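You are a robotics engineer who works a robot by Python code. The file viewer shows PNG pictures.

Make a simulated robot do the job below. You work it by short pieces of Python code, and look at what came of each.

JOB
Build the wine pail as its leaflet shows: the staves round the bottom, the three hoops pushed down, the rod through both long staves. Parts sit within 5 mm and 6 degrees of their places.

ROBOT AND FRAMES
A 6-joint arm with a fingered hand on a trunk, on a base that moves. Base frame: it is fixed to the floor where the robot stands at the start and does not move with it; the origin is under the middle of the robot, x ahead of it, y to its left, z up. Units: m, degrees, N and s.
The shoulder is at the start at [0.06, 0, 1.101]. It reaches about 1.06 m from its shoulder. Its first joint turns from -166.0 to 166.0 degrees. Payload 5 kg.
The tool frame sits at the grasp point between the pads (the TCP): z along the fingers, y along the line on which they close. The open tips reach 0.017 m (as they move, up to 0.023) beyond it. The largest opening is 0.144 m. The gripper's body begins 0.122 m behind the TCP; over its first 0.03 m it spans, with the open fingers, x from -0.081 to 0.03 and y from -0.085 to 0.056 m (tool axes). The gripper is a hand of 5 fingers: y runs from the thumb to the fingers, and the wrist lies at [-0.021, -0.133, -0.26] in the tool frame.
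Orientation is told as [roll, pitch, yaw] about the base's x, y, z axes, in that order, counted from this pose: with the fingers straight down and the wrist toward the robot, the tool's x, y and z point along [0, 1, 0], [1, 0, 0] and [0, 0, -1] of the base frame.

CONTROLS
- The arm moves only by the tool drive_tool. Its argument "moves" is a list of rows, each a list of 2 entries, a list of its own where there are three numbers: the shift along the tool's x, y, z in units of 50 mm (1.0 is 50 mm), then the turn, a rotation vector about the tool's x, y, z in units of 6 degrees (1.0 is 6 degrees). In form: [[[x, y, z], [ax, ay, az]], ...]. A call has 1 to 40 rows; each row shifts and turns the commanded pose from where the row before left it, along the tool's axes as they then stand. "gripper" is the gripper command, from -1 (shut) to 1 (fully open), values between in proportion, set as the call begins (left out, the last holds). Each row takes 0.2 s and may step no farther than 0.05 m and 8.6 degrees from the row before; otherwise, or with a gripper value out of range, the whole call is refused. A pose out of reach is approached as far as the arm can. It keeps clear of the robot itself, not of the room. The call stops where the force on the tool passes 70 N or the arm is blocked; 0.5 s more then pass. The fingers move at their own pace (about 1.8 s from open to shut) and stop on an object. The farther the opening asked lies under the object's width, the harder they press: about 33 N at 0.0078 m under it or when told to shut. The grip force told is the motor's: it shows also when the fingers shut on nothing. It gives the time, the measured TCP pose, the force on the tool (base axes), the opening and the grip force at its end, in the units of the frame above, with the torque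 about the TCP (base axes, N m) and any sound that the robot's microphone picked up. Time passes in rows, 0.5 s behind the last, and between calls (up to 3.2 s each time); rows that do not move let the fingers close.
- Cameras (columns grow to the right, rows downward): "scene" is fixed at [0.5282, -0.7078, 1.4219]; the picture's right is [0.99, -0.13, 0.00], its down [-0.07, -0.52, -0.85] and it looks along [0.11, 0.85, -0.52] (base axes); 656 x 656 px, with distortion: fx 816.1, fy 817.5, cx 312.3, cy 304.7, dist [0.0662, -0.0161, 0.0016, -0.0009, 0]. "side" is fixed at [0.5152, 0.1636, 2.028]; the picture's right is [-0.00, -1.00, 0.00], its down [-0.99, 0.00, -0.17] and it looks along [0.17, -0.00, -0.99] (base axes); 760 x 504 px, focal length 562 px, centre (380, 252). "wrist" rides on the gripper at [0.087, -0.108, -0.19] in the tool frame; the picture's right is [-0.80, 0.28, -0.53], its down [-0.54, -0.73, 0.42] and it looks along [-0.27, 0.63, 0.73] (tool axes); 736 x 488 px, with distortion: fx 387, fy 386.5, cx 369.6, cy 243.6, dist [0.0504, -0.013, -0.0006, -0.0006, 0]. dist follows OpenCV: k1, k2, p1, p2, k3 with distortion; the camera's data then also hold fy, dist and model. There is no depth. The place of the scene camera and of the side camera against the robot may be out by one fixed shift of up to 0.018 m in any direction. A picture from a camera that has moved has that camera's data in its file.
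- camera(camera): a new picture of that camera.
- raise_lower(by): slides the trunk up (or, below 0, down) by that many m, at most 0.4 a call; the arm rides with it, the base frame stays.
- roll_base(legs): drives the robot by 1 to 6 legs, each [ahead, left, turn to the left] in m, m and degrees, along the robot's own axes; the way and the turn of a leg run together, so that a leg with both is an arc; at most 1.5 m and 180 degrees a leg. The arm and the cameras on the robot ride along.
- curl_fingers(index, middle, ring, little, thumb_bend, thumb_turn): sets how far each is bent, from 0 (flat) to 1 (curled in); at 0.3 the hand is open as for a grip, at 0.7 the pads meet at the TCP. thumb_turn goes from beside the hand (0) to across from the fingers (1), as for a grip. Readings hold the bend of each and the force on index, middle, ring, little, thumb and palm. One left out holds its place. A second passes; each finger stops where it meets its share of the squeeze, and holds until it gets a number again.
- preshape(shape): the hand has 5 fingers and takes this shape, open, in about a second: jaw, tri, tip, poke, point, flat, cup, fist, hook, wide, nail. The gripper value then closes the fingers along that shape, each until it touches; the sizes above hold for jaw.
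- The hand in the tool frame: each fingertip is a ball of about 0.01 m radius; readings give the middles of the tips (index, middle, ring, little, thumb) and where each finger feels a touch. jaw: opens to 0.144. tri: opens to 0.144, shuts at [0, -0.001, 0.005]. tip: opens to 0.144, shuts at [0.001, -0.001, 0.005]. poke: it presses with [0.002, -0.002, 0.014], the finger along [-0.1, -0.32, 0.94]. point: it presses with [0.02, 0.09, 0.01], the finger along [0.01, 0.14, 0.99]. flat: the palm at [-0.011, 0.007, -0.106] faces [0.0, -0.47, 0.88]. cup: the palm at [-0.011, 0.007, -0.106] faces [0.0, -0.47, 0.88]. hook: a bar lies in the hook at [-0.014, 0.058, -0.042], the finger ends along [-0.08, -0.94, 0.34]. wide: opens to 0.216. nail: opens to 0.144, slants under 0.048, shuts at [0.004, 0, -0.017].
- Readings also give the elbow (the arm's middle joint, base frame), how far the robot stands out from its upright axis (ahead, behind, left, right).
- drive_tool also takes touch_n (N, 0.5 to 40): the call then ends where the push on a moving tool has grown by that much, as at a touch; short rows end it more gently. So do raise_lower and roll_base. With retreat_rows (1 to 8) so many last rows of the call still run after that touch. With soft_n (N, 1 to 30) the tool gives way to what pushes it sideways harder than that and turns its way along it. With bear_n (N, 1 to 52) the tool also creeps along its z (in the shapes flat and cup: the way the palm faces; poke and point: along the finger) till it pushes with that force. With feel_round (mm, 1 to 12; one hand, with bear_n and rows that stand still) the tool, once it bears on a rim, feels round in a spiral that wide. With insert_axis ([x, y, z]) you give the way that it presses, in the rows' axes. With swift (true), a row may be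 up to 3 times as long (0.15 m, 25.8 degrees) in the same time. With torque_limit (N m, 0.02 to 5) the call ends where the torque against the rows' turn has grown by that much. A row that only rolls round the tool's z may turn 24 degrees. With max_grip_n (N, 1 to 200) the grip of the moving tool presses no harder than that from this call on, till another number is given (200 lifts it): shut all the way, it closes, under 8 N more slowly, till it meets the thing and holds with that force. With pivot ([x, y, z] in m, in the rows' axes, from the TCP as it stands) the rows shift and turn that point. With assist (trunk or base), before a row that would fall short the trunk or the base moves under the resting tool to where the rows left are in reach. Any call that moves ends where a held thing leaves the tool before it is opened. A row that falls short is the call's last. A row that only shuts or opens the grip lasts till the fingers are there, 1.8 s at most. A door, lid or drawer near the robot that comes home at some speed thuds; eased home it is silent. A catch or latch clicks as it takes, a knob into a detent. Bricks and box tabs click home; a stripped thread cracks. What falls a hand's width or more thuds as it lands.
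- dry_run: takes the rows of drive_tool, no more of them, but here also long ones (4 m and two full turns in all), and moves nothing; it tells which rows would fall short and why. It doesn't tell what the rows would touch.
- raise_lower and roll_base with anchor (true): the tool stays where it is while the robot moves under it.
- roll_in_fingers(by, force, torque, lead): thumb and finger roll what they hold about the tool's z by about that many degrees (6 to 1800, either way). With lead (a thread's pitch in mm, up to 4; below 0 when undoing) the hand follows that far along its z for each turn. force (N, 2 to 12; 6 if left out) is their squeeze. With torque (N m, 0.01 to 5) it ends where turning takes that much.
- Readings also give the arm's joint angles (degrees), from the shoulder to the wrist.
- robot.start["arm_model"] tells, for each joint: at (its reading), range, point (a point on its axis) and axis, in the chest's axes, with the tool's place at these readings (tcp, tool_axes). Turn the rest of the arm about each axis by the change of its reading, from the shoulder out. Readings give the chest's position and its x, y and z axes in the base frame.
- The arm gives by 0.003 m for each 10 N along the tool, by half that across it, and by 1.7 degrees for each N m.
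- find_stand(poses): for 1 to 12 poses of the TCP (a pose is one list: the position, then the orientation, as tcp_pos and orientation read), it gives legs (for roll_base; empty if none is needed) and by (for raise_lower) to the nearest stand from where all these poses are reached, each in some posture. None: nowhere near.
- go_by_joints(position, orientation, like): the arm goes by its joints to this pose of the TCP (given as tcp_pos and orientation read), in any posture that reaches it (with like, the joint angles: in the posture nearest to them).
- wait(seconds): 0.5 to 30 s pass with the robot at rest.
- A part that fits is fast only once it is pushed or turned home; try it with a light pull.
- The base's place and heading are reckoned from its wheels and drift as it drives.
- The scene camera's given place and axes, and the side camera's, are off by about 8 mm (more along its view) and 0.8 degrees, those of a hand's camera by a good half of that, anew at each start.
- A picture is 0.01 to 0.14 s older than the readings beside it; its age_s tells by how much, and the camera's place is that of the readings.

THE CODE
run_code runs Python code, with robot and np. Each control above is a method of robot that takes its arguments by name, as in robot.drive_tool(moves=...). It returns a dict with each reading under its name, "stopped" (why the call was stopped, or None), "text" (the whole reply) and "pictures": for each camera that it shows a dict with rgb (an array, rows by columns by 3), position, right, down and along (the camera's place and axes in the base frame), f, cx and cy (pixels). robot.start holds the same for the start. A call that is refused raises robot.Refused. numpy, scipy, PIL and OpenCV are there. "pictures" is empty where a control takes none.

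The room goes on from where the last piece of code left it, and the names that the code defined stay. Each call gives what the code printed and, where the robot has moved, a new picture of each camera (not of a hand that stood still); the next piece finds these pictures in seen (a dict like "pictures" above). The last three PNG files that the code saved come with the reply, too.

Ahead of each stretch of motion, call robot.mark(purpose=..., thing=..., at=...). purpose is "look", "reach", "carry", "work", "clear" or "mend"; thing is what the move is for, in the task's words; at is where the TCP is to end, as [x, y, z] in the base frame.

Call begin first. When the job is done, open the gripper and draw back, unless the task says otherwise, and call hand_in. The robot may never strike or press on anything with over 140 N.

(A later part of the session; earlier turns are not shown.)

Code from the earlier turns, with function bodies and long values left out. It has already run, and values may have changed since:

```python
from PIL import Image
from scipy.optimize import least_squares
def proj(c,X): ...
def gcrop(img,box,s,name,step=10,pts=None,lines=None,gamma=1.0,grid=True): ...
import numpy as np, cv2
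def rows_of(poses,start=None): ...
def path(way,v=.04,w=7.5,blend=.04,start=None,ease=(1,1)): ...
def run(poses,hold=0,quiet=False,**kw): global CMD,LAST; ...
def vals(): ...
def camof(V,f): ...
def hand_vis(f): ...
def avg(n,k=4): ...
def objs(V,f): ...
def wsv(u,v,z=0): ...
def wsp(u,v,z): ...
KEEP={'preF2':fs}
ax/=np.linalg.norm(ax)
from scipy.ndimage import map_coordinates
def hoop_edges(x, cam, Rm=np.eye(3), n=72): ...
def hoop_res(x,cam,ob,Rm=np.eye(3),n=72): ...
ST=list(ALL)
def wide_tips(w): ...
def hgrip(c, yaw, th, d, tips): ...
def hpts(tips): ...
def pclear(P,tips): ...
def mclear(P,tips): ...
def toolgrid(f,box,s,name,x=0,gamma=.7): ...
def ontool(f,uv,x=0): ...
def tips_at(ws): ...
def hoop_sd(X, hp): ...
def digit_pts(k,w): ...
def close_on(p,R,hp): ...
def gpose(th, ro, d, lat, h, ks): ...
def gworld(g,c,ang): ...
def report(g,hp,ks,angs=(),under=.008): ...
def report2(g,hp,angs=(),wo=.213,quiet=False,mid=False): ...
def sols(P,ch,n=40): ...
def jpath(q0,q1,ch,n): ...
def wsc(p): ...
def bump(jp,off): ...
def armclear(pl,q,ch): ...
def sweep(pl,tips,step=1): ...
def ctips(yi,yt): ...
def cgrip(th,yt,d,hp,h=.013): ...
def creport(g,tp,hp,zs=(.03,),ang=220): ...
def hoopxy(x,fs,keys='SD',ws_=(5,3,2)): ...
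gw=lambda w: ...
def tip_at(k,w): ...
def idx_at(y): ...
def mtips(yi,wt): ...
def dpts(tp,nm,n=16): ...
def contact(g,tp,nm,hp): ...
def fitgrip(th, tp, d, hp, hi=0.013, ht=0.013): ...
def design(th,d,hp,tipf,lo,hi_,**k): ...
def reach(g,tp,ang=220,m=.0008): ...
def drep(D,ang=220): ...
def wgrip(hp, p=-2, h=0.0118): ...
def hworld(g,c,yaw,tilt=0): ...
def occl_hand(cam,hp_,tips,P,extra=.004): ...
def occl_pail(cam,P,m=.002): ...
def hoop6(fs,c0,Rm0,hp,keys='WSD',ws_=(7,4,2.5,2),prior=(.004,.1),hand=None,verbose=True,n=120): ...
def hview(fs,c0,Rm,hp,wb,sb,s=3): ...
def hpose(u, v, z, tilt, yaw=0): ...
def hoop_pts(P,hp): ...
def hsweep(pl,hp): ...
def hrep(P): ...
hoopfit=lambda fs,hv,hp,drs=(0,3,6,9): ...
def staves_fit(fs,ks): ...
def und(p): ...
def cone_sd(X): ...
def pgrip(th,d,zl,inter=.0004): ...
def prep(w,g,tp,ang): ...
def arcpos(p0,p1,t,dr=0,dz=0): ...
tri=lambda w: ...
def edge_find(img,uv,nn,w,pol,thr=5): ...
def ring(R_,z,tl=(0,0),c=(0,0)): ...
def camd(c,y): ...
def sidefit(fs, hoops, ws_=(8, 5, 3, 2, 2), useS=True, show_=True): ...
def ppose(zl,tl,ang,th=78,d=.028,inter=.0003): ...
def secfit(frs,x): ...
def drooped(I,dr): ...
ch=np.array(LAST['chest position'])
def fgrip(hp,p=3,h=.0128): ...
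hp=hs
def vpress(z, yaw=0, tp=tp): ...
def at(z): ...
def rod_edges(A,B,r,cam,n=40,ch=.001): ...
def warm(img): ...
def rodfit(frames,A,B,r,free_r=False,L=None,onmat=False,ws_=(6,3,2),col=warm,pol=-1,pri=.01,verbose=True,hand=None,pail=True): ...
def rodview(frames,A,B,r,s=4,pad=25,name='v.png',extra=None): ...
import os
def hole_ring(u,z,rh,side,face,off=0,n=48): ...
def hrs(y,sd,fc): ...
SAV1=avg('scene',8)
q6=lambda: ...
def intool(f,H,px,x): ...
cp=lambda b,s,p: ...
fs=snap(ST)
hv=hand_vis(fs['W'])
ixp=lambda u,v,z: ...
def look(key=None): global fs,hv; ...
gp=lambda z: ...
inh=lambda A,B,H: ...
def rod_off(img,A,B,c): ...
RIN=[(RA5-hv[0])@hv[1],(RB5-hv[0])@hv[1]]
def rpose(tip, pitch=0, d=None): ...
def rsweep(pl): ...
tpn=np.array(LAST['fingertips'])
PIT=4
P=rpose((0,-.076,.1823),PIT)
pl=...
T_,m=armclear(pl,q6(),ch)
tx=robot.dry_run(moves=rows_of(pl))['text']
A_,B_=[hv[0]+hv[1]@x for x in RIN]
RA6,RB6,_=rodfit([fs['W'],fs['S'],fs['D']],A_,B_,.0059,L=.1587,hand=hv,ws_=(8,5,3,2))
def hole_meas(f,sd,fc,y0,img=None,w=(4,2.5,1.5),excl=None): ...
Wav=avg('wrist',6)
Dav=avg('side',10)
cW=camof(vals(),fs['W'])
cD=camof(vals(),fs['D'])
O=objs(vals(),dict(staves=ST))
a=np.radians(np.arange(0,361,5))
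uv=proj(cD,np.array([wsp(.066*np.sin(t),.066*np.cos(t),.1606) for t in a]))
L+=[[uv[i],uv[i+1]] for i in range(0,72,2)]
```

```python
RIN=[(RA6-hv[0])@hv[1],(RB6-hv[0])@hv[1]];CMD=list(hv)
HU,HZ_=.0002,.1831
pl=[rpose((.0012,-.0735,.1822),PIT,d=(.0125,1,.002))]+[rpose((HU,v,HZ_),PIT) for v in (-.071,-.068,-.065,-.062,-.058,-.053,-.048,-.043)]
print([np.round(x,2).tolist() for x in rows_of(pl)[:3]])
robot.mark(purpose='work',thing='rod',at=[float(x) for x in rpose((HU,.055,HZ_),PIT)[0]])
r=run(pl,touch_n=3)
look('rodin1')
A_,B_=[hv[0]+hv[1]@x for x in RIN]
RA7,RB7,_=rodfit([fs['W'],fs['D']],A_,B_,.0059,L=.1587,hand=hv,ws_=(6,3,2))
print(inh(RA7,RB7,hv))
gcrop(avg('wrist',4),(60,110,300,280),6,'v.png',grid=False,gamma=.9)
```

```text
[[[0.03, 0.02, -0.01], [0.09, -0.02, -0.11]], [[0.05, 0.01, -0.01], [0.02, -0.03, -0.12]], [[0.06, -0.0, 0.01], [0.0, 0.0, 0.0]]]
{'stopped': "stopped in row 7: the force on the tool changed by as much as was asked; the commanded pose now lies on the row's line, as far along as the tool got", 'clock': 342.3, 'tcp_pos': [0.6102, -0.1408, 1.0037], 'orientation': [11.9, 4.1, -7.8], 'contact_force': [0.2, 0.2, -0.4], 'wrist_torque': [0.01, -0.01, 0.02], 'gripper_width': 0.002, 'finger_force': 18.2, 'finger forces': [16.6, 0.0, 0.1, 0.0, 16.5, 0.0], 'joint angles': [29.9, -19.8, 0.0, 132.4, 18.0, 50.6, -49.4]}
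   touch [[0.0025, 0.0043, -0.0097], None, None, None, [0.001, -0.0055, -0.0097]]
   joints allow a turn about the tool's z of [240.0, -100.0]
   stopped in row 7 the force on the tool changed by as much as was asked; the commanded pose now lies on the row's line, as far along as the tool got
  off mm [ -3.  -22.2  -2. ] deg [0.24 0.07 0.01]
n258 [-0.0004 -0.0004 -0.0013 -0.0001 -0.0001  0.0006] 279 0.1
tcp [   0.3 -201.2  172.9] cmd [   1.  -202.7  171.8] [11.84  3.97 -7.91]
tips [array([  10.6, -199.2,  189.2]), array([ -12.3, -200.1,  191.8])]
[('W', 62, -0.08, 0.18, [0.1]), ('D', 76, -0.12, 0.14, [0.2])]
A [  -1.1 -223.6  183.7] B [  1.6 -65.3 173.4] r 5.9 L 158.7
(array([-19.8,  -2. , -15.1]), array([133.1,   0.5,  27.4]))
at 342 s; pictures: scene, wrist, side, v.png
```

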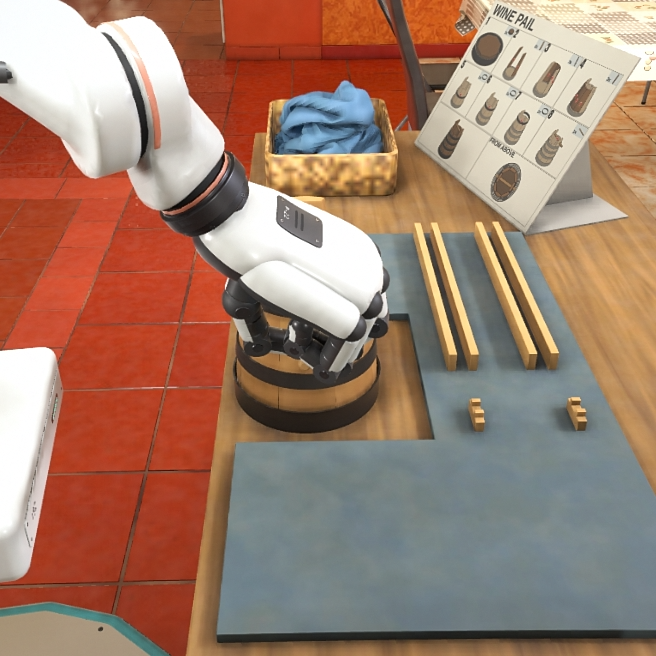

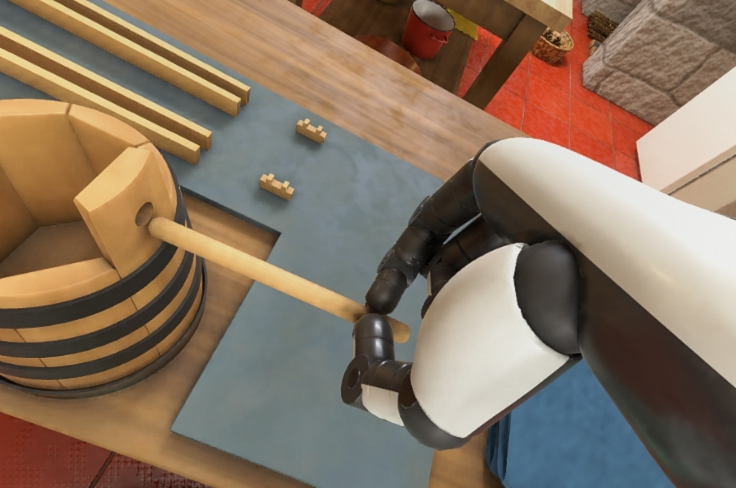

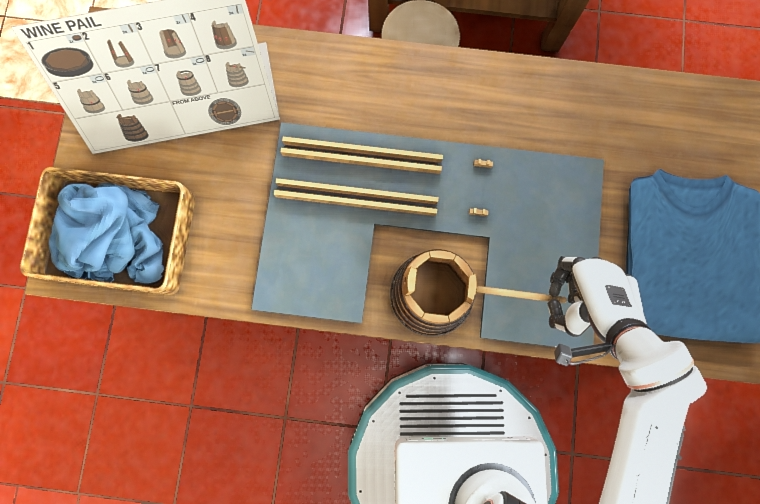

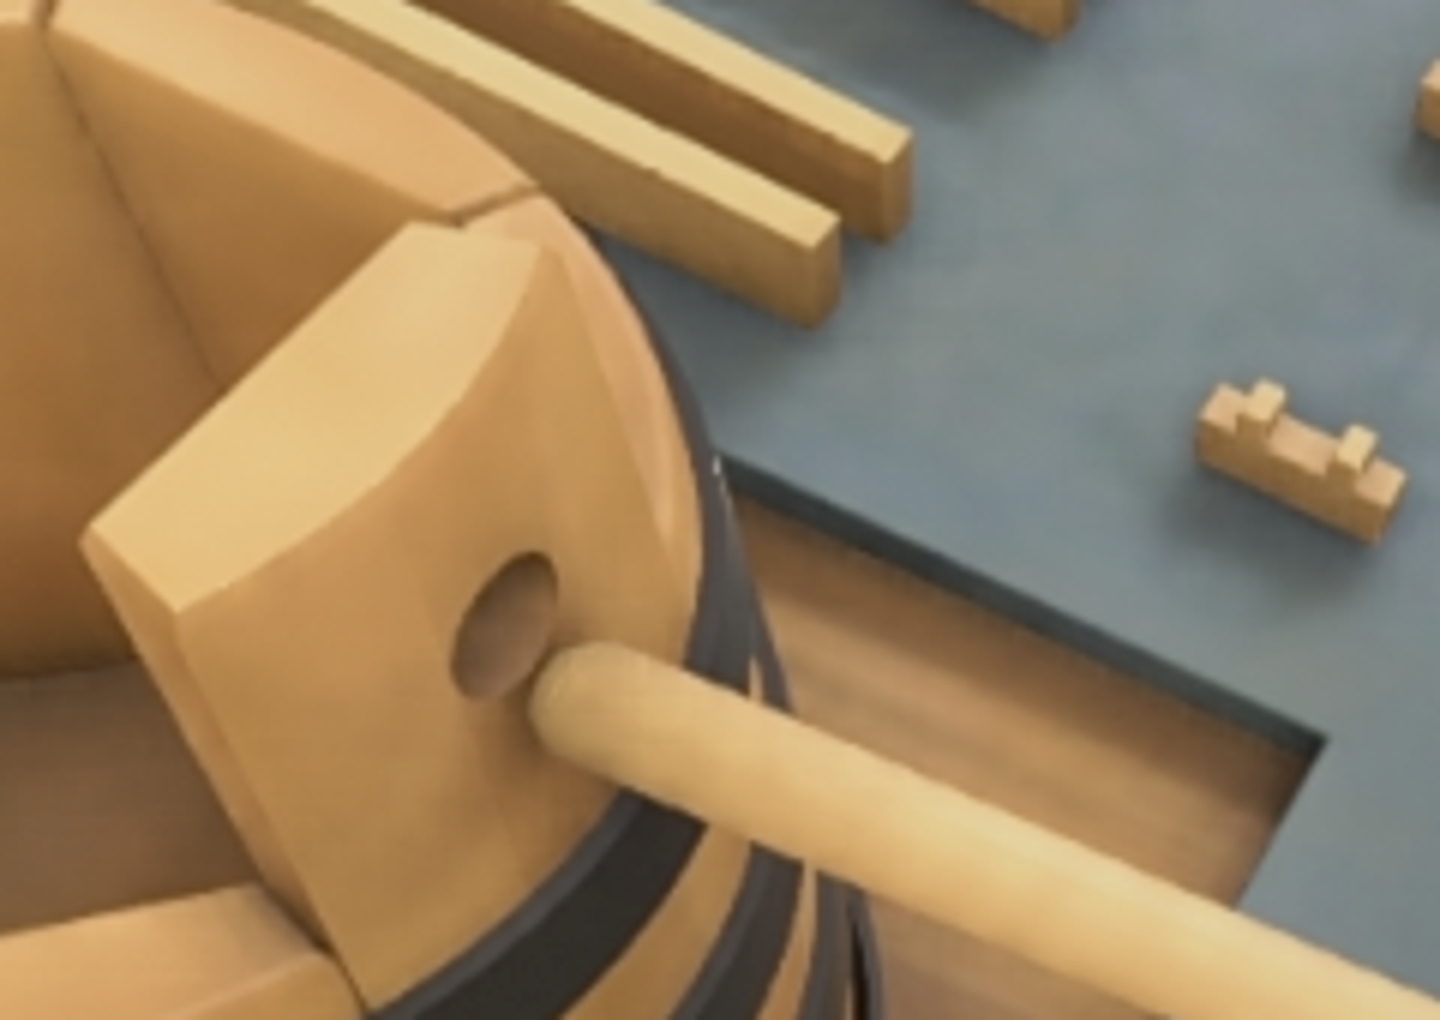

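```python
cW=camof(vals(),fs['W'])
print(rod_off(fs['W']['cam']['rgb'],RA7,RB7,cW),rod_off(avg('wrist',4),RA7,RB7,cW))
hole_meas(fs['W'],-1,'o',(0,.183),avg('wrist',4))
r=robot.wait(seconds=1.5);LAST=r;print(r['clock'],r['gripper_width'],r['finger forces'],r['touch'][0],r['touch'][4],r['fingertips'][0],r['fingertips'][4],r['mean force'],rod_off(avg('wrist',4),RA7,RB7,cW))
ims=[]
for im in (KEEP['rodheld']['W']['cam']['rgb'],KEEP['rodpreins']['W']['cam']['rgb'],avg('wrist',4)):
    gcrop(im,(330,260,425,360),6,'t_.png',grid=True,gamma=.55);ims.append(Image.open('t_.png').copy())
im=Image.new('RGB',(sum(i.width for i in ims),max(i.height for i in ims)));x=0
for i in ims: im.paste(i,(x,0));x+=i.width
im.save('v.png');os.remove('t_.png')
gcrop(avg('scene',8),(240,300,370,400),10,'v2.png',gamma=.6,grid=False)
```

```text
[np.float64(0.08), np.float64(0.07), np.float64(-0.11)] [np.float64(0.09), np.float64(0.08), np.float64(-0.07)]
hole px shift [-1.57 -1.47] n 36 -> du,dz mm [-0.57  2.04] J [[1.17, -0.45], [-1.33, -1.09]]
343.8 0.0019 [16.7, 0.0, 0.1, 0.1, 16.8, 0.0] [0.0024, 0.0044, -0.0098] [0.0029, -0.0059, -0.0084] [0.005, 0.0108, -0.016] [0.004, -0.0141, -0.0177] [0.03, 0.05, 0.13] [np.float64(-0.74), np.float64(-1.76), np.float64(-3.25)]
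at 344 s; pictures: scene, wrist, side, v.png, v2.png
```

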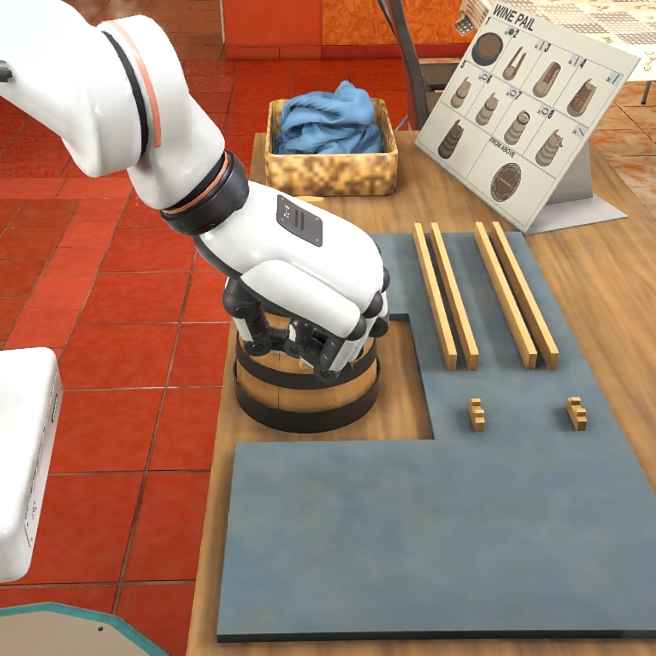

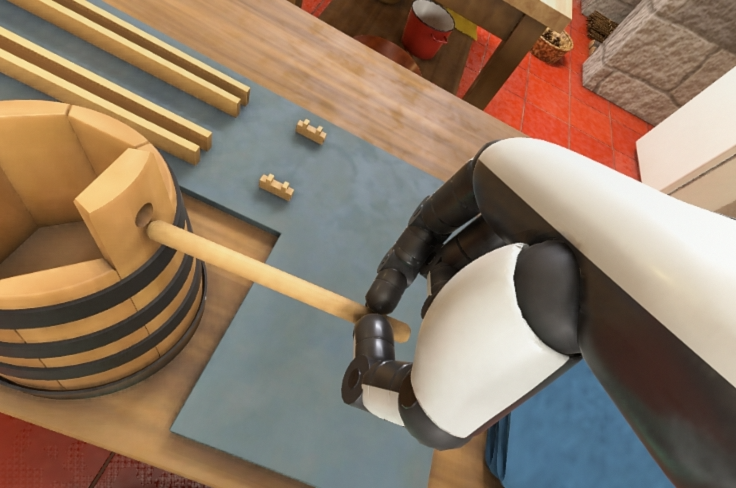

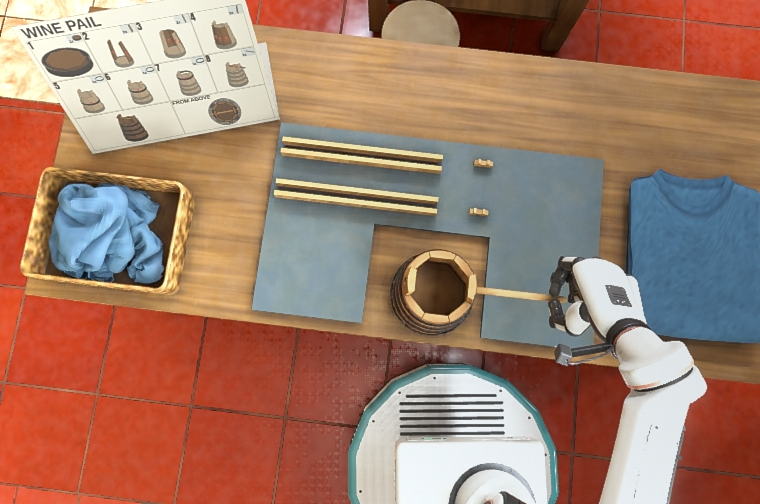

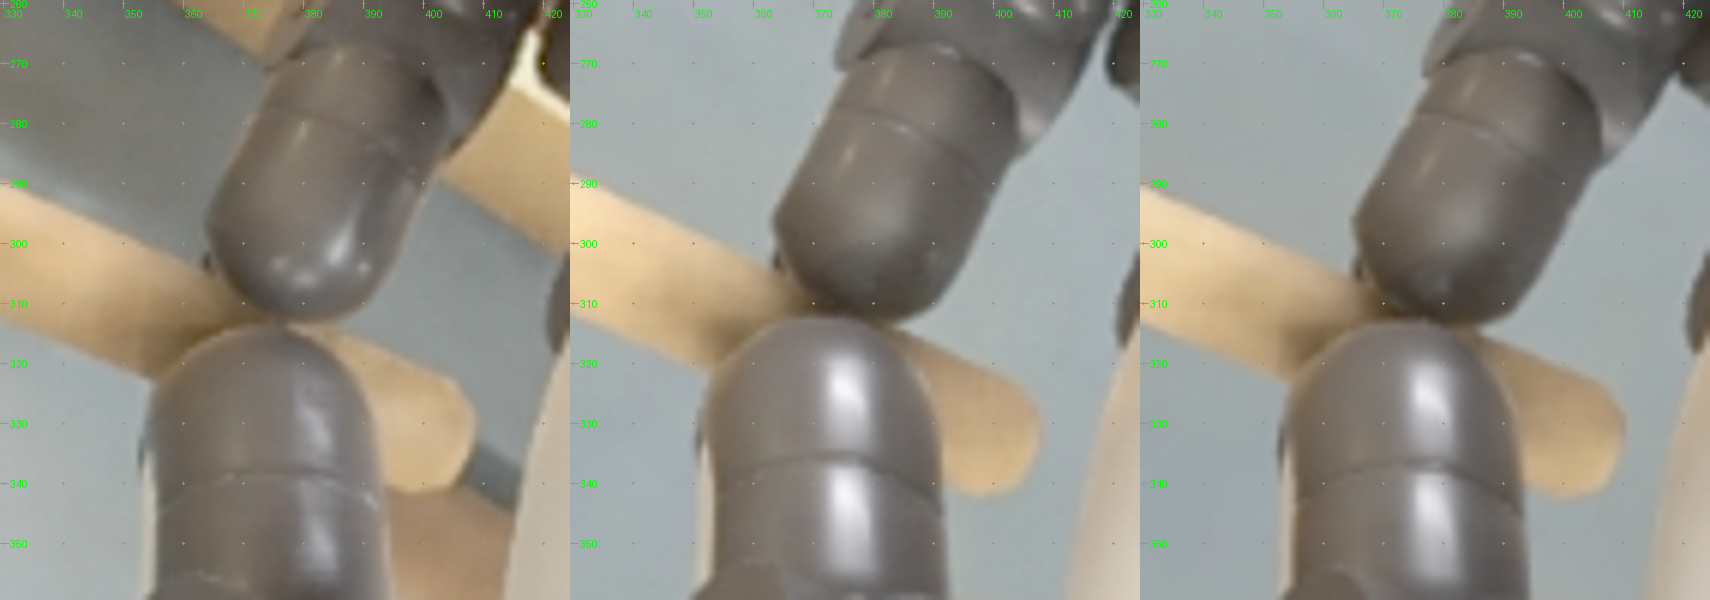

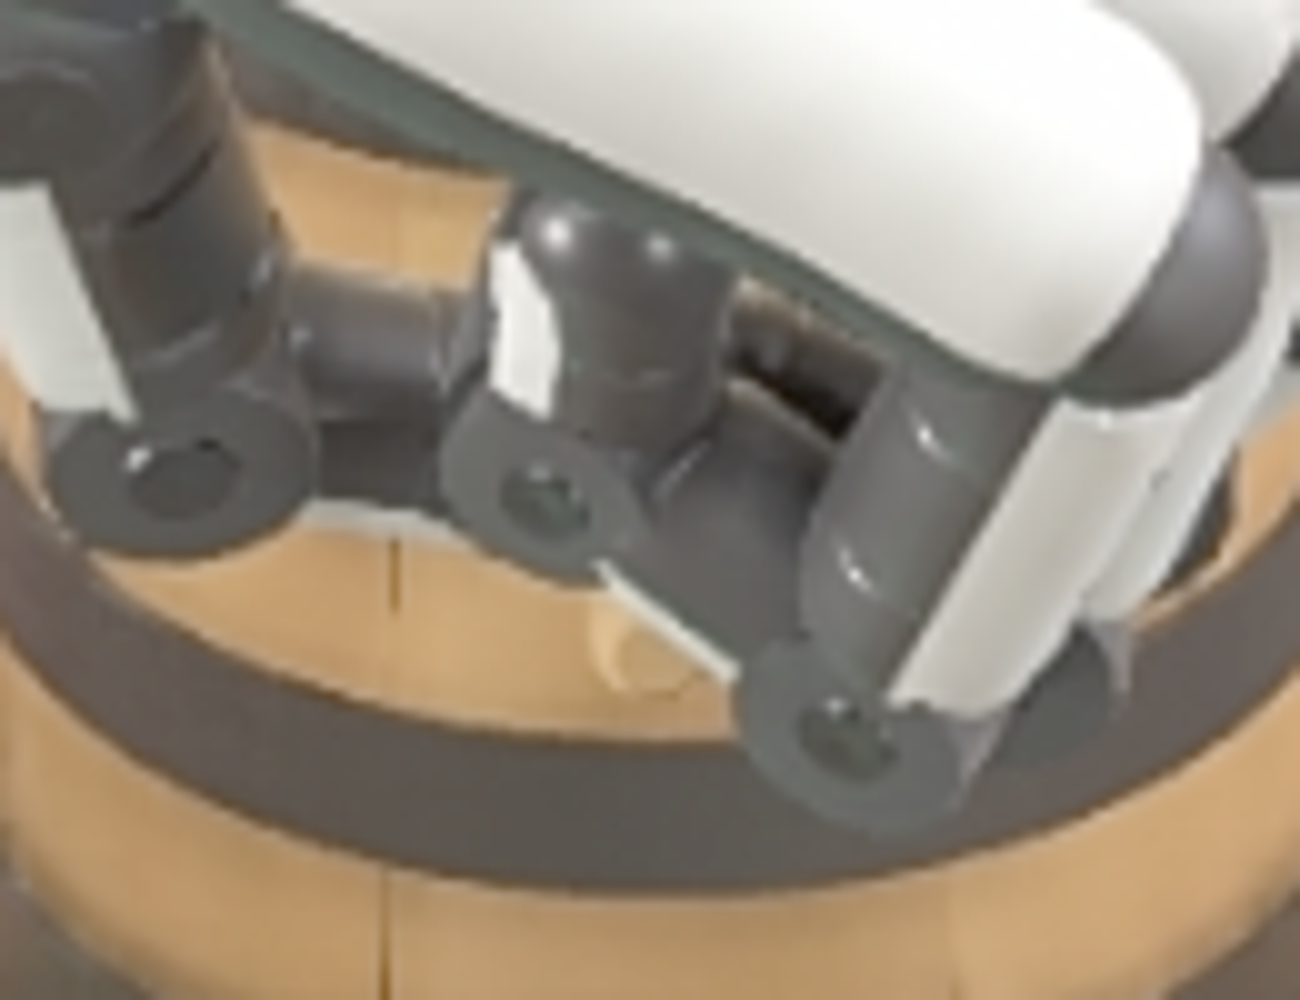

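```python
look('rodin1b')
fs['D']['cam']['rgb']=avg('side',10);fs['W']['cam']['rgb']=avg('wrist',4)
RA8,RB8,_=rodfit([fs['W'],fs['D']],RA7,RB7,.0059,L=.1587,hand=hv,ws_=(6,3,2))
print(inh(RA8,RB8,hv))
hole_meas(fs['W'],-1,'o',(0,.183))
c0,Rm=hoop6(fs,wsp(0,0,.1315),np.eye(3),hp,hand=hv)
c0b,Rmb=hoop6(KEEP['rodpreins'],wsp(0,0,.1315),np.eye(3),hp,hand=hand_vis(KEEP['rodpreins']['W']))
def dshift(a,b,box):
    x0,y0,x1,y1=box;A_=a[y0:y1,x0:x1].astype(np.float32).mean(2);B_=b[y0:y1,x0:x1].astype(np.float32).mean(2);M=np.eye(2,3,dtype=np.float32)
    import cv2;cc,M=cv2.findTransformECC(A_,B_,M,cv2.MOTION_TRANSLATION,(3,100,1e-6),None,3);return M[:,2].round(2),round(cc,3)
Sav=avg('scene',8)
print('side pail',dshift(Dav,fs['D']['cam']['rgb'],(400,245,470,325)),'B1 top',dshift(Dav,fs['D']['cam']['rgb'],(462,268,478,304)),'rails',dshift(Dav,fs['D']['cam']['rgb'],(400,140,450,220)))
print('scene pan',dshift(SAV1,Sav,(230,395,385,440)))
```

```text
n261 [-0.0001  0.0004 -0.0012 -0.0013 -0.0005  0.0007] 281 0.12
tcp [   0.5 -201.1  173.6] cmd [   1.  -202.7  171.8] [11.81  3.96 -7.94]
tips [array([  12.4, -199.6,  189.5]), array([ -12.4, -200.7,  192.7])]
[('W', 61, -0.09, 0.17, [-0.0]), ('D', 76, -0.08, 0.11, [0.1])]
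A [  -0.7 -223.7  184.9] B [ -0.  -65.4 173. ] r 5.9 L 158.7
(array([-19.8,  -1.8, -15.6]), array([132.7,  -1.3,  28.4]))
hole px shift [-1.57 -1.63] n 35 -> du,dz mm [-0.53  2.16] J [[1.16, -0.44], [-1.33, -1.08]]
[('W', 61, np.float64(0.15), np.float64(0.09)), ('D', 109, np.float64(0.02), np.float64(0.24))] centre [ -0.3   0.7 131.1] normal(deg u,v) [0.3 0.8]
[('W', 55, np.float64(0.15), np.float64(0.09)), ('D', 118, np.float64(-0.04), np.float64(0.26))] centre [ -0.1  -0.4 131.3] normal(deg u,v) [0.1 0.7]
side pail (array([-0.63, -0.05], dtype=float32), 0.997) B1 top (array([-0.68, -0.1 ], dtype=float32), 0.993) rails (array([ 0.02, -0.  ], dtype=float32), 1.0)
scene pan (array([-0.1 , -0.51], dtype=float32), 0.997)
at 344 s; pictures: none, as the robot has not moved
```

```python
PV=.0011
_hr=hole_ring
def hole_ring(u,z,rh,side,face,off=0,n=48): return _hr(u,z,rh,side,face,off,n)+wsv(0,PV,0)
hole_meas(fs['W'],-1,'o',(0,.183))
RIN=[(RA8-hv[0])@hv[1],(RB8-hv[0])@hv[1]];CMD=list(hv)
P=rpose((.0002,-.0662,.1833),PIT)
pl=path([P],v=.004,w=1.3)
print(len(pl),[(wsc(p+R@RIN[1])*1e3).round(1) for p,R in pl])
robot.mark(purpose='mend',thing='rod',at=[float(x) for x in P[0]])
r=run(pl,hold=2)
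def rodlook(key=None,ws_=(6,3,2)):
    global RA9,RB9
    look(key);fs['D']['cam']['rgb']=avg('side',10);fs['W']['cam']['rgb']=avg('wrist',4)
    A_,B_=[hv[0]+hv[1]@x for x in RIN]
    RA9,RB9,_=rodfit([fs['W'],fs['D']],A_,B_,.0059,L=.1587,hand=hv,ws_=ws_);print(inh(RA9,RB9,hv))
rodlook('rodin2')
hole_meas(fs['W'],-1,'o',(0,.183))
cW=camof(vals(),fs['W']);L=[]
uv=proj(cW,hole_ring(0.0002,.1831,.0071,-1,'o',-.0003));L+=[[uv[i],uv[i+1]] for i in range(0,48,2)]
c_=uv.mean(0).astype(int)
gcrop(fs['W']['cam']['rgb'],(c_[0]-25,c_[1]-28,c_[0]+55,c_[1]+40),14,'v.png',lines=L,grid=False,gamma=1)
```

```text
hole px shift [ 0.47 -0.69] n 35 -> du,dz mm [0.44 0.09] J [[1.17, -0.45], [-1.33, -1.09]]
6 [array([ -0. , -65.5, 174. ]), array([  0. , -65.5, 175.8]), array([  0.1, -65.7, 178.2]), array([  0.1, -65.9, 180.5]), array([  0.2, -66.1, 182.3]), array([  0.2, -66.2, 183.3])]
{'stopped': None, 'clock': 345.5, 'tcp_pos': [0.6117, -0.1427, 1.0052], 'orientation': [16.0, 4.6, -7.6], 'contact_force': [0.1, 0.0, 0.2], 'wrist_torque': [-0.03, 0.0, 0.03], 'gripper_width': 0.0019, 'finger_force': 18.0, 'finger forces': [16.6, 0.0, 0.0, 0.0, 16.9, 0.1], 'joint angles': [32.8, -17.7, 0.0, 131.4, 22.0, 54.3, -54.6]}
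   mean force [0.16, -0.3, -0.35]
   touch [[0.0019, 0.0041, -0.0102], None, None, None, [0.0023, -0.0066, -0.0089]]
   joints allow a turn about the tool's z of [250.0, -90.0]
  off mm [ 1.  -3.  -0.4] deg [-0.05  0.61 -0.2 ]
n264 [-0.0006 -0.     -0.0002 -0.0002 -0.0017  0.0013] 302 0.1
tcp [   1.3 -201.8  173.7] cmd [   1.3 -201.5  173.7] [16.09  4.37 -7.62]
tips [array([  13.4, -201.4,  189.6]), array([ -11.4, -202.8,  192.9])]
[('W', 60, -0.14, 0.2, [0.1]), ('D', 79, -0.13, 0.17, [0.2, 0.5])]
A [   0.8 -225.3  182.1] B [  0.4 -66.6 183.7] r 5.9 L 158.7
(array([-20.3,  -1.2, -14.5]), array([132.6,  -1.8,  28. ]))
hole px shift [ 0.52 -0.32] n 36 -> du,dz mm [ 0.37 -0.16] J [[1.13, -0.57], [-1.32, -1.05]]
at 346 s; pictures: scene, wrist, side, v.png
```

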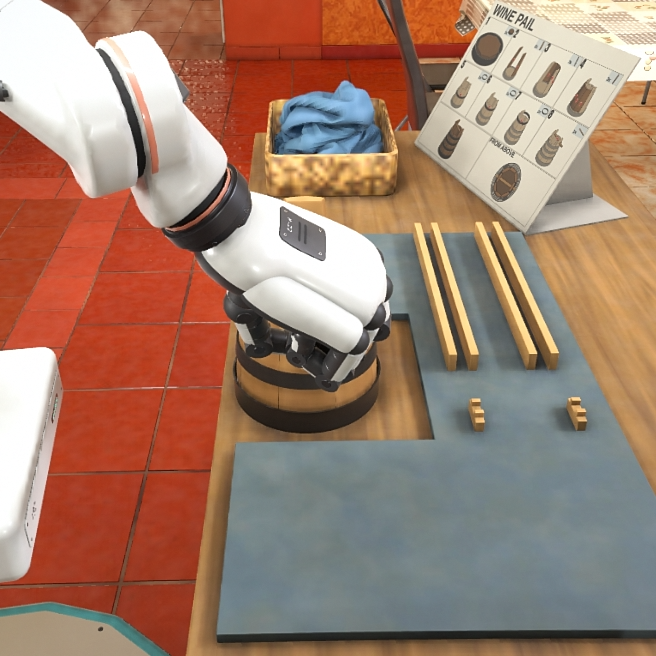

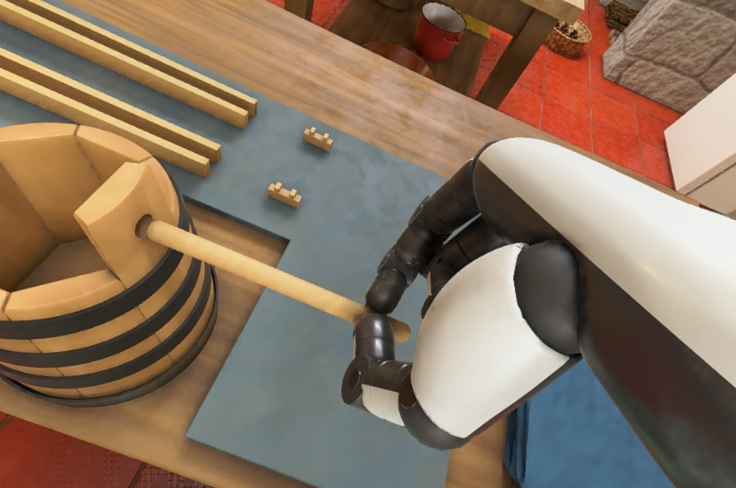

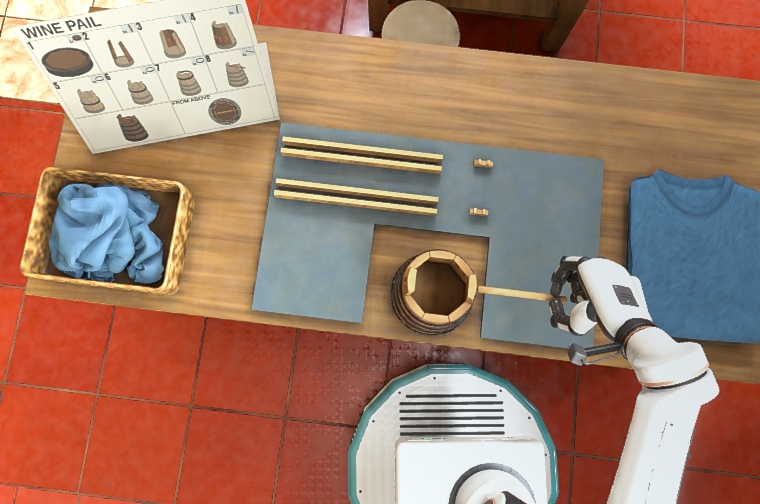

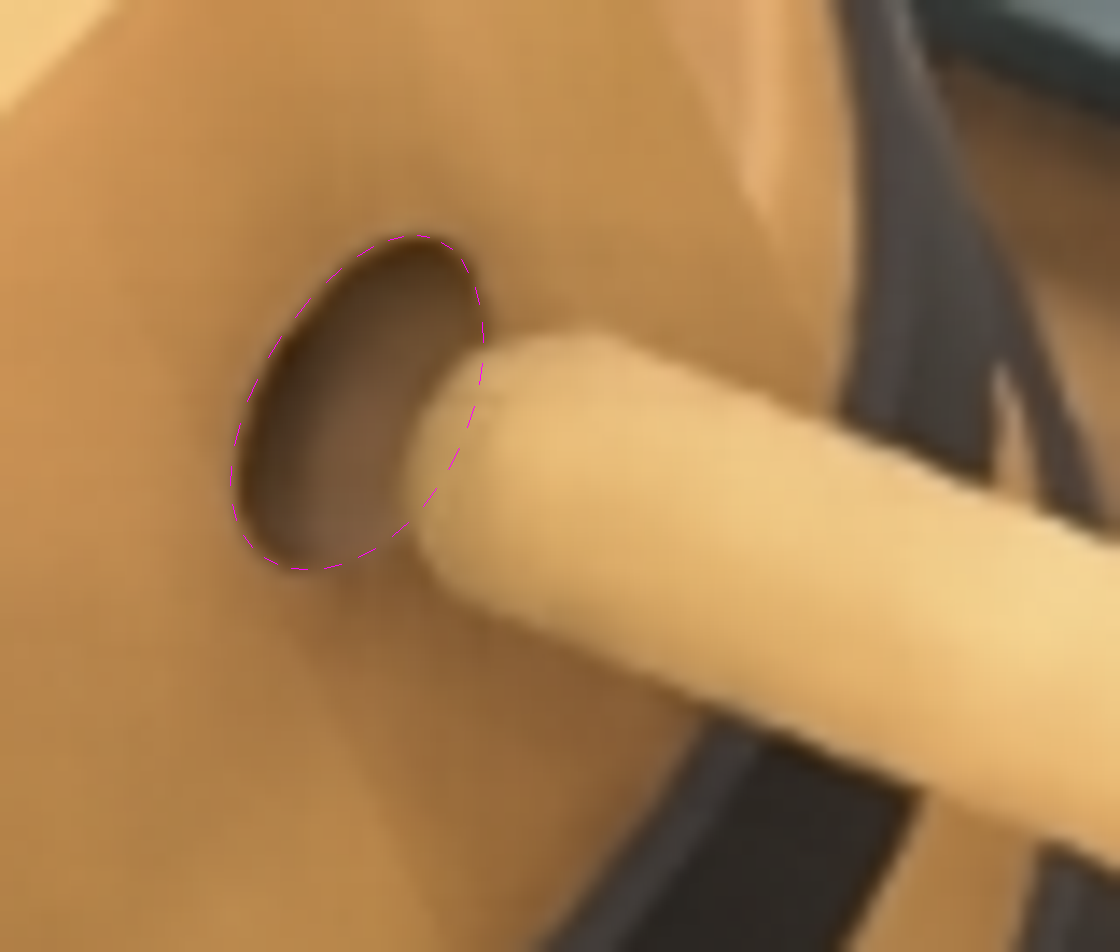

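```python
cD=camof(vals(),fs['D']);Dv=avg('side',16)
def prof(img,cam,v,z,us):
    uv=proj(cam,np.array([wsp(u,v,z) for u in us]));return np.stack([map_coordinates(img[...,k].astype(float),[uv[:,1],uv[:,0]],order=3) for k in range(3)],1)
us=np.arange(-.035,.0351,.0005)
import matplotlib;matplotlib.use('Agg');import matplotlib.pyplot as plt
fig,ax=plt.subplots(3,1,figsize=(12,10))
for v in (-.050,-.052,-.054): ax[0].plot(us*1e3,prof(Dv,cD,v+PV,.209,us).mean(1))
for v in (.050,.052,.054): ax[1].plot(us*1e3,prof(Dv,cD,v+PV,.209,us).mean(1))
for v in (-.073,-.076,-.08,-.09,-.1): ax[2].plot(us*1e3,prof(Dv,cD,v,.1835,us)[:,0])
for a in ax: a.grid();a.set_xticks(np.arange(-34,35,2))
plt.savefig('v.png',dpi=90)
```

```text
Traceback (most recent call last):
  File "code199", line 6, in <module>
    import matplotlib;matplotlib.use('Agg');import matplotlib.pyplot as plt
    ^^^^^^^^^^^^^^^^^
ModuleNotFoundError: No module named 'matplotlib'
at 346 s; pictures: none, as the robot has not moved
```

```python
def edges1(p):
    g_=np.gradient(p);o=[]
    for k in range(2,len(g_)-2):
        if abs(g_[k])>3 and abs(g_[k])>=abs(g_[k-1]) and abs(g_[k])>abs(g_[k+1]):
            w_=np.clip(g_[max(k-4,0):k+5]*np.sign(g_[k])-.4*abs(g_[k]),0,None);o.append((round(float((us[max(k-4,0):k+5]*w_).sum()/w_.sum()*1e3),2),int(g_[k])))
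    return o
for v in (-.050,-.052,-.054,.050,.052,.054): print(v,edges1(prof(Dv,cD,v+PV,.209,us).mean(1)))
for v in (-.073,-.076,-.08,-.09,-.1,-.12,-.14): print(v,edges1(prof(Dv,cD,v,.1835,us).mean(1)))
us=np.arange(-.085,.0851,.0005)
for v in (-.008,0,.008): print('rim',edges1(prof(Dv,cD,v+PV,.1606,us).mean(1)))
```

```text
-0.05 [(-34.07, -3), (-29.83, -13), (-26.9, 7), (-19.92, 21), (20.52, -11), (26.67, -9), (31.24, 8)]
-0.052 [(-30.44, -22), (-28.07, 9), (-20.57, 16), (21.59, -15), (28.08, 5), (31.47, 4)]
-0.054 [(-33.79, 11), (-31.32, -5), (-28.57, 3), (-21.53, 21), (-18.92, -4), (18.75, 3), (21.8, -17), (25.18, 5), (31.63, 3)]
0.05 [(-30.34, -16), (-23.17, 19), (-21.51, 7), (19.03, -12), (21.26, 11), (23.63, -4)]
0.052 [(-31.4, 3), (-28.45, -19), (-25.13, 21), (-20.47, 4), (19.1, -4)]
0.054 [(-28.57, -5), (-25.44, 12), (-21.91, 10), (20.25, -7), (22.5, 5)]
-0.073 [(-5.5, 15), (3.18, 3), (6.69, -22)]
-0.076 [(-5.42, 23), (3.18, 3), (7.05, -24)]
-0.08 [(-16.84, -3), (-5.06, 13), (6.15, -17), (10.02, 3)]
-0.09 [(-8.0, -3), (-5.48, 15), (6.72, -14), (9.52, 3)]
-0.1 [(-4.87, 11), (6.35, -21), (8.93, 3)]
-0.12 [(-8.04, -3), (-5.5, 20), (6.91, -19), (9.6, 3)]
-0.14 [(-5.09, 18), (6.04, -18)]
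rim [(-81.76, 11), (-79.07, -14), (-76.48, 12), (-73.0, -10), (-68.62, 15), (-65.4, 7), (-54.54, 5), (-51.77, -38), (-48.1, 3), (44.32, 9), (51.63, 30), (54.34, -4), (62.47, 4), (65.1, -24), (68.35, 12)]
rim [(-82.72, 12), (-80.03, -14), (-77.27, 10), (-73.47, -10), (-69.68, 15), (-65.68, 11), (-55.35, 3), (-51.69, -29), (44.72, 11), (51.99, 21), (55.13, -4), (63.28, 6), (65.74, -29), (68.26, 13), (78.47, 3)]
rim [(-83.9, 10), (-80.15, -8), (-76.17, 20), (-73.57, -26), (-68.9, 16), (-64.77, 12), (-54.54, 6), (-51.9, -39), (-48.34, 3), (40.45, -3), (44.11, 13), (51.65, 27), (54.5, -3), (62.37, 3), (65.58, -21), (68.78, 17), (71.22, -4), (84.13, -5)]
at 346 s; pictures: none, as the robot has not moved
```

```python
RIN=[(RA9-hv[0])@hv[1],(RB9-hv[0])@hv[1]];CMD=list(hv)
dcur=(wsc(RB9)-wsc(RA9));dcur/=np.linalg.norm(dcur)
HU,HZ_=.0003,.1831
P0=(hv[0],hv[1]);t0=wsc(RB9)
sh=lambda u,v,z:(P0[0]+wsv(u-t0[0],v-t0[1],z-t0[2]),P0[1])
pl=[sh(HU,v,HZ_) for v in (-.065,-.0635,-.0622,-.061,-.0598,-.0586,-.057,-.055)]
robot.mark(purpose='work',thing='rod',at=[float(x) for x in rpose((HU,.055,HZ_),PIT)[0]])
r=run(pl,touch_n=1.5,hold=0)
rodlook('rodin3')
cW=camof(vals(),fs['W']);L=[]
uv=proj(cW,hole_ring(0.0002,.1831,.0071,-1,'o',-.0003));L+=[[uv[i],uv[i+1]] for i in range(0,48,2)]
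c_=uv.mean(0).astype(int)
gcrop(fs['W']['cam']['rgb'],(c_[0]-25,c_[1]-28,c_[0]+55,c_[1]+40),14,'v.png',lines=L,grid=False,gamma=1)
```

```text
{'stopped': None, 'clock': 347.6, 'tcp_pos': [0.6133, -0.1297, 1.0051], 'orientation': [16.1, 4.1, -7.4], 'contact_force': [-0.1, -0.2, 0.4], 'wrist_torque': [-0.03, 0.02, 0.01], 'gripper_width': 0.0019, 'finger_force': 18.0, 'finger forces': [16.6, 0.1, 0.1, 0.0, 16.9, 0.0], 'joint angles': [31.1, -18.6, 0.0, 132.3, 22.2, 53.1, -53.0]}
   touch [[0.0022, 0.0045, -0.0103], None, None, None, [0.0015, -0.0073, -0.0092]]
   joints allow a turn about the tool's z of [240.0, -90.0]
  off mm [ 1.2 -1.3  0.1] deg [-0.02 -0.27  0.22]
n267 [-0.0011 -0.0007  0.0004  0.0033 -0.0002 -0.0024] 305 0.1
tcp [   1.3 -190.1  173.1] cmd [   1.2 -190.2  173.1] [16.04  4.25 -7.56]
tips [array([  13.3, -189.7,  189. ]), array([ -11.5, -191.1,  192.2])]
[('W', 52, -0.07, 0.18, []), ('D', 71, -0.15, 0.15, [-0.0])]
A [   0.7 -213.3  182.4] B [ -1.2 -54.6 182. ] r 5.9 L 158.7
(array([-19.7,  -1.3, -15.4]), array([132.6,  -3.1,  29. ]))
at 348 s; pictures: scene, wrist, side, v.png
```

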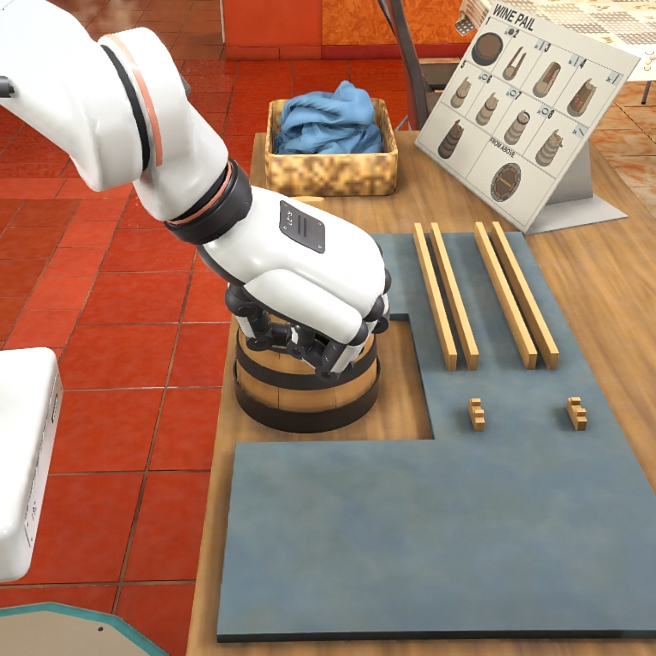

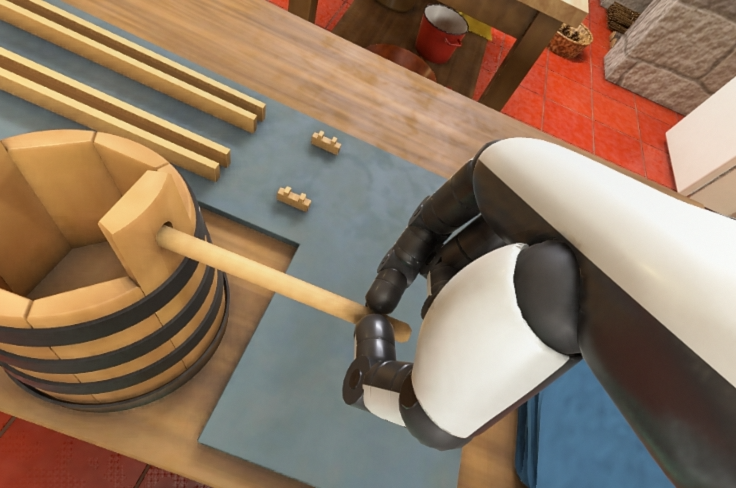

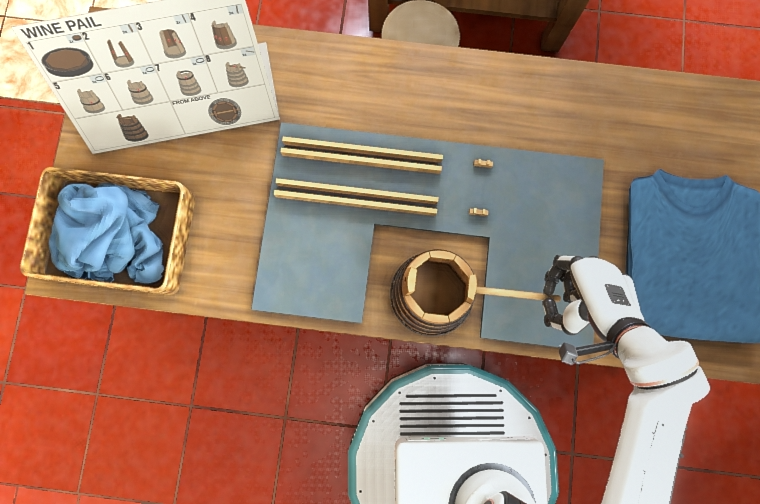

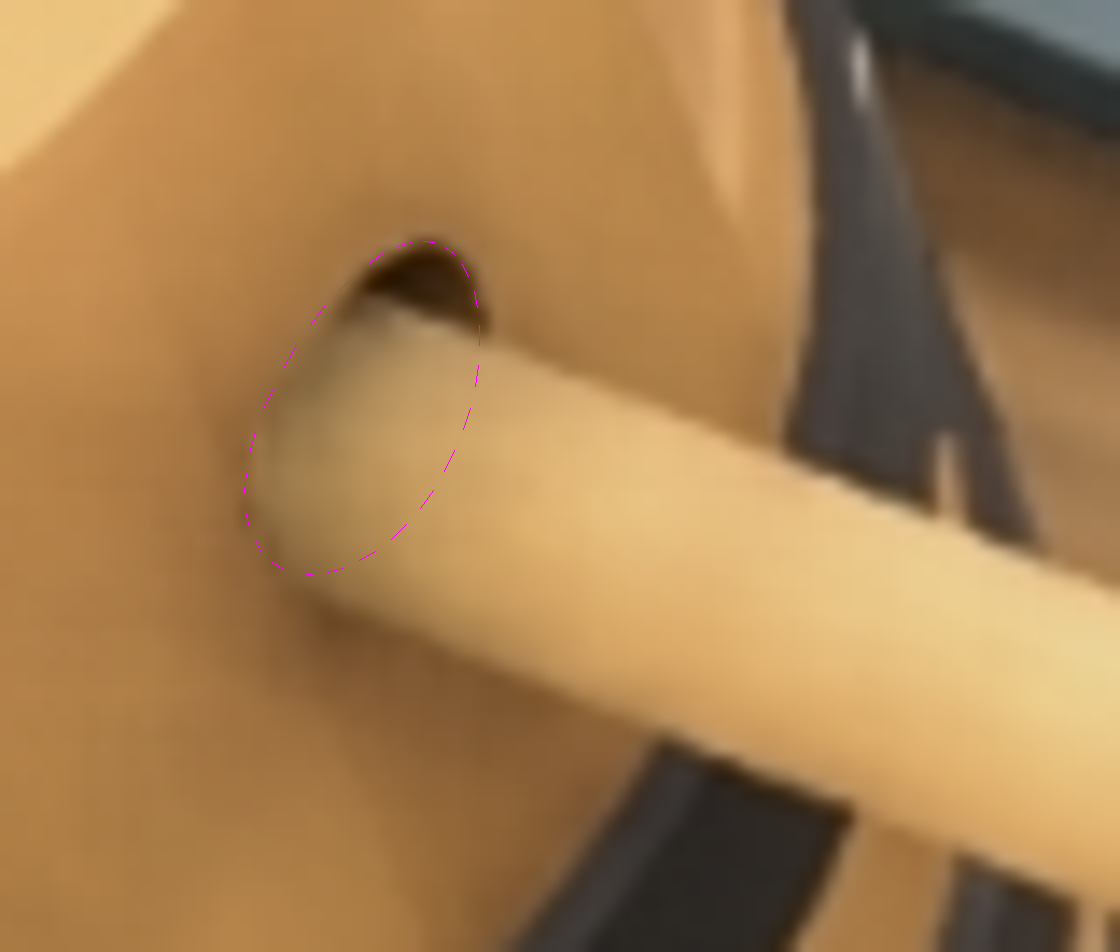

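```python
CMD=list(hv);P0=tuple(hv)
RIN=[(RA9-hv[0])@hv[1],(RB9-hv[0])@hv[1]]
pin=wsc(RA9+(RB9-RA9)*.024/.1587);print(pin)
D=.042-wsc(RB9)[1]
pl=[(P0[0]+wsv((HU-pin[0])*min(1,s/.02),s,(HZ_-pin[2])*min(1,s/.02)),P0[1]) for s in np.r_[.002,.005,np.linspace(.009,D-.002,19),D]]
r=run(pl,touch_n=3)
rodlook('rodin4')
hole_meas(fs['W'],1,'i',(0,.183))
cW=camof(vals(),fs['W']);L=[]
uv=proj(cW,hole_ring(0.0002,.1831,.0071,1,'i',.0018));L+=[[uv[i],uv[i+1]] for i in range(0,48,2)]
c_=uv.mean(0).astype(int)
P_,uv,nn,K=rod_edges(RA9,RB9+(RB9-RA9)*.09,.0059,cW);L+=[[uv[i],uv[i+1]] for i in range(0,80,2)]
gcrop(fs['W']['cam']['rgb'],(c_[0]-35,c_[1]-45,c_[0]+300,c_[1]+150),5,'v.png',lines=L,grid=False,gamma=.9)
```

```text
[ 0.0004 -0.1893  0.1824]
{'stopped': None, 'clock': 352.5, 'tcp_pos': [0.6253, -0.0335, 1.0062], 'orientation': [16.0, 4.2, -7.4], 'contact_force': [-0.4, -0.2, 1.1], 'wrist_torque': [-0.02, -0.01, -0.02], 'gripper_width': 0.0019, 'finger_force': 18.5, 'finger forces': [16.8, 0.1, 0.0, 0.1, 17.4, 0.1], 'joint angles': [13.3, -23.3, 0.0, 135.7, 15.2, 44.1, -28.3]}
   touch [[0.0018, 0.0038, -0.0099], None, None, None, [0.0017, -0.0062, -0.0093]]
   joints allow a turn about the tool's z of [0.0, -110.0]
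  off mm [ 0.5 -0.9  0.5] deg [-0.05 -0.04  0.16]
n270 [-0.0007  0.0006 -0.0001 -0.0007 -0.0024 -0.002 ] 362 0.11
tcp [  0.1 -93.4 174.4] cmd [  1.2 -93.5 173.8] [16.03  4.08 -7.47]
tips [array([ 12. , -93. , 190.3]), array([-12.7, -94.5, 193.4])]
[('W', 30, -0.05, 0.13, [-0.0]), ('D', 69, -0.16, 0.16, [-0.1, 0.0])]
A [   1.  -117.1  181. ] B [ -4.4  41.5 181.7] r 5.9 L 158.7
(array([-20.9,   0.4, -13. ]), array([131.6,  -4.8,  30.5]))
hole px shift [2.58 1.63] n 41 -> du,dz mm [ 1.59 -4.09] J [[1.15, -0.18], [-1.29, -0.9]]
at 353 s; pictures: scene, wrist, side, v.png
```

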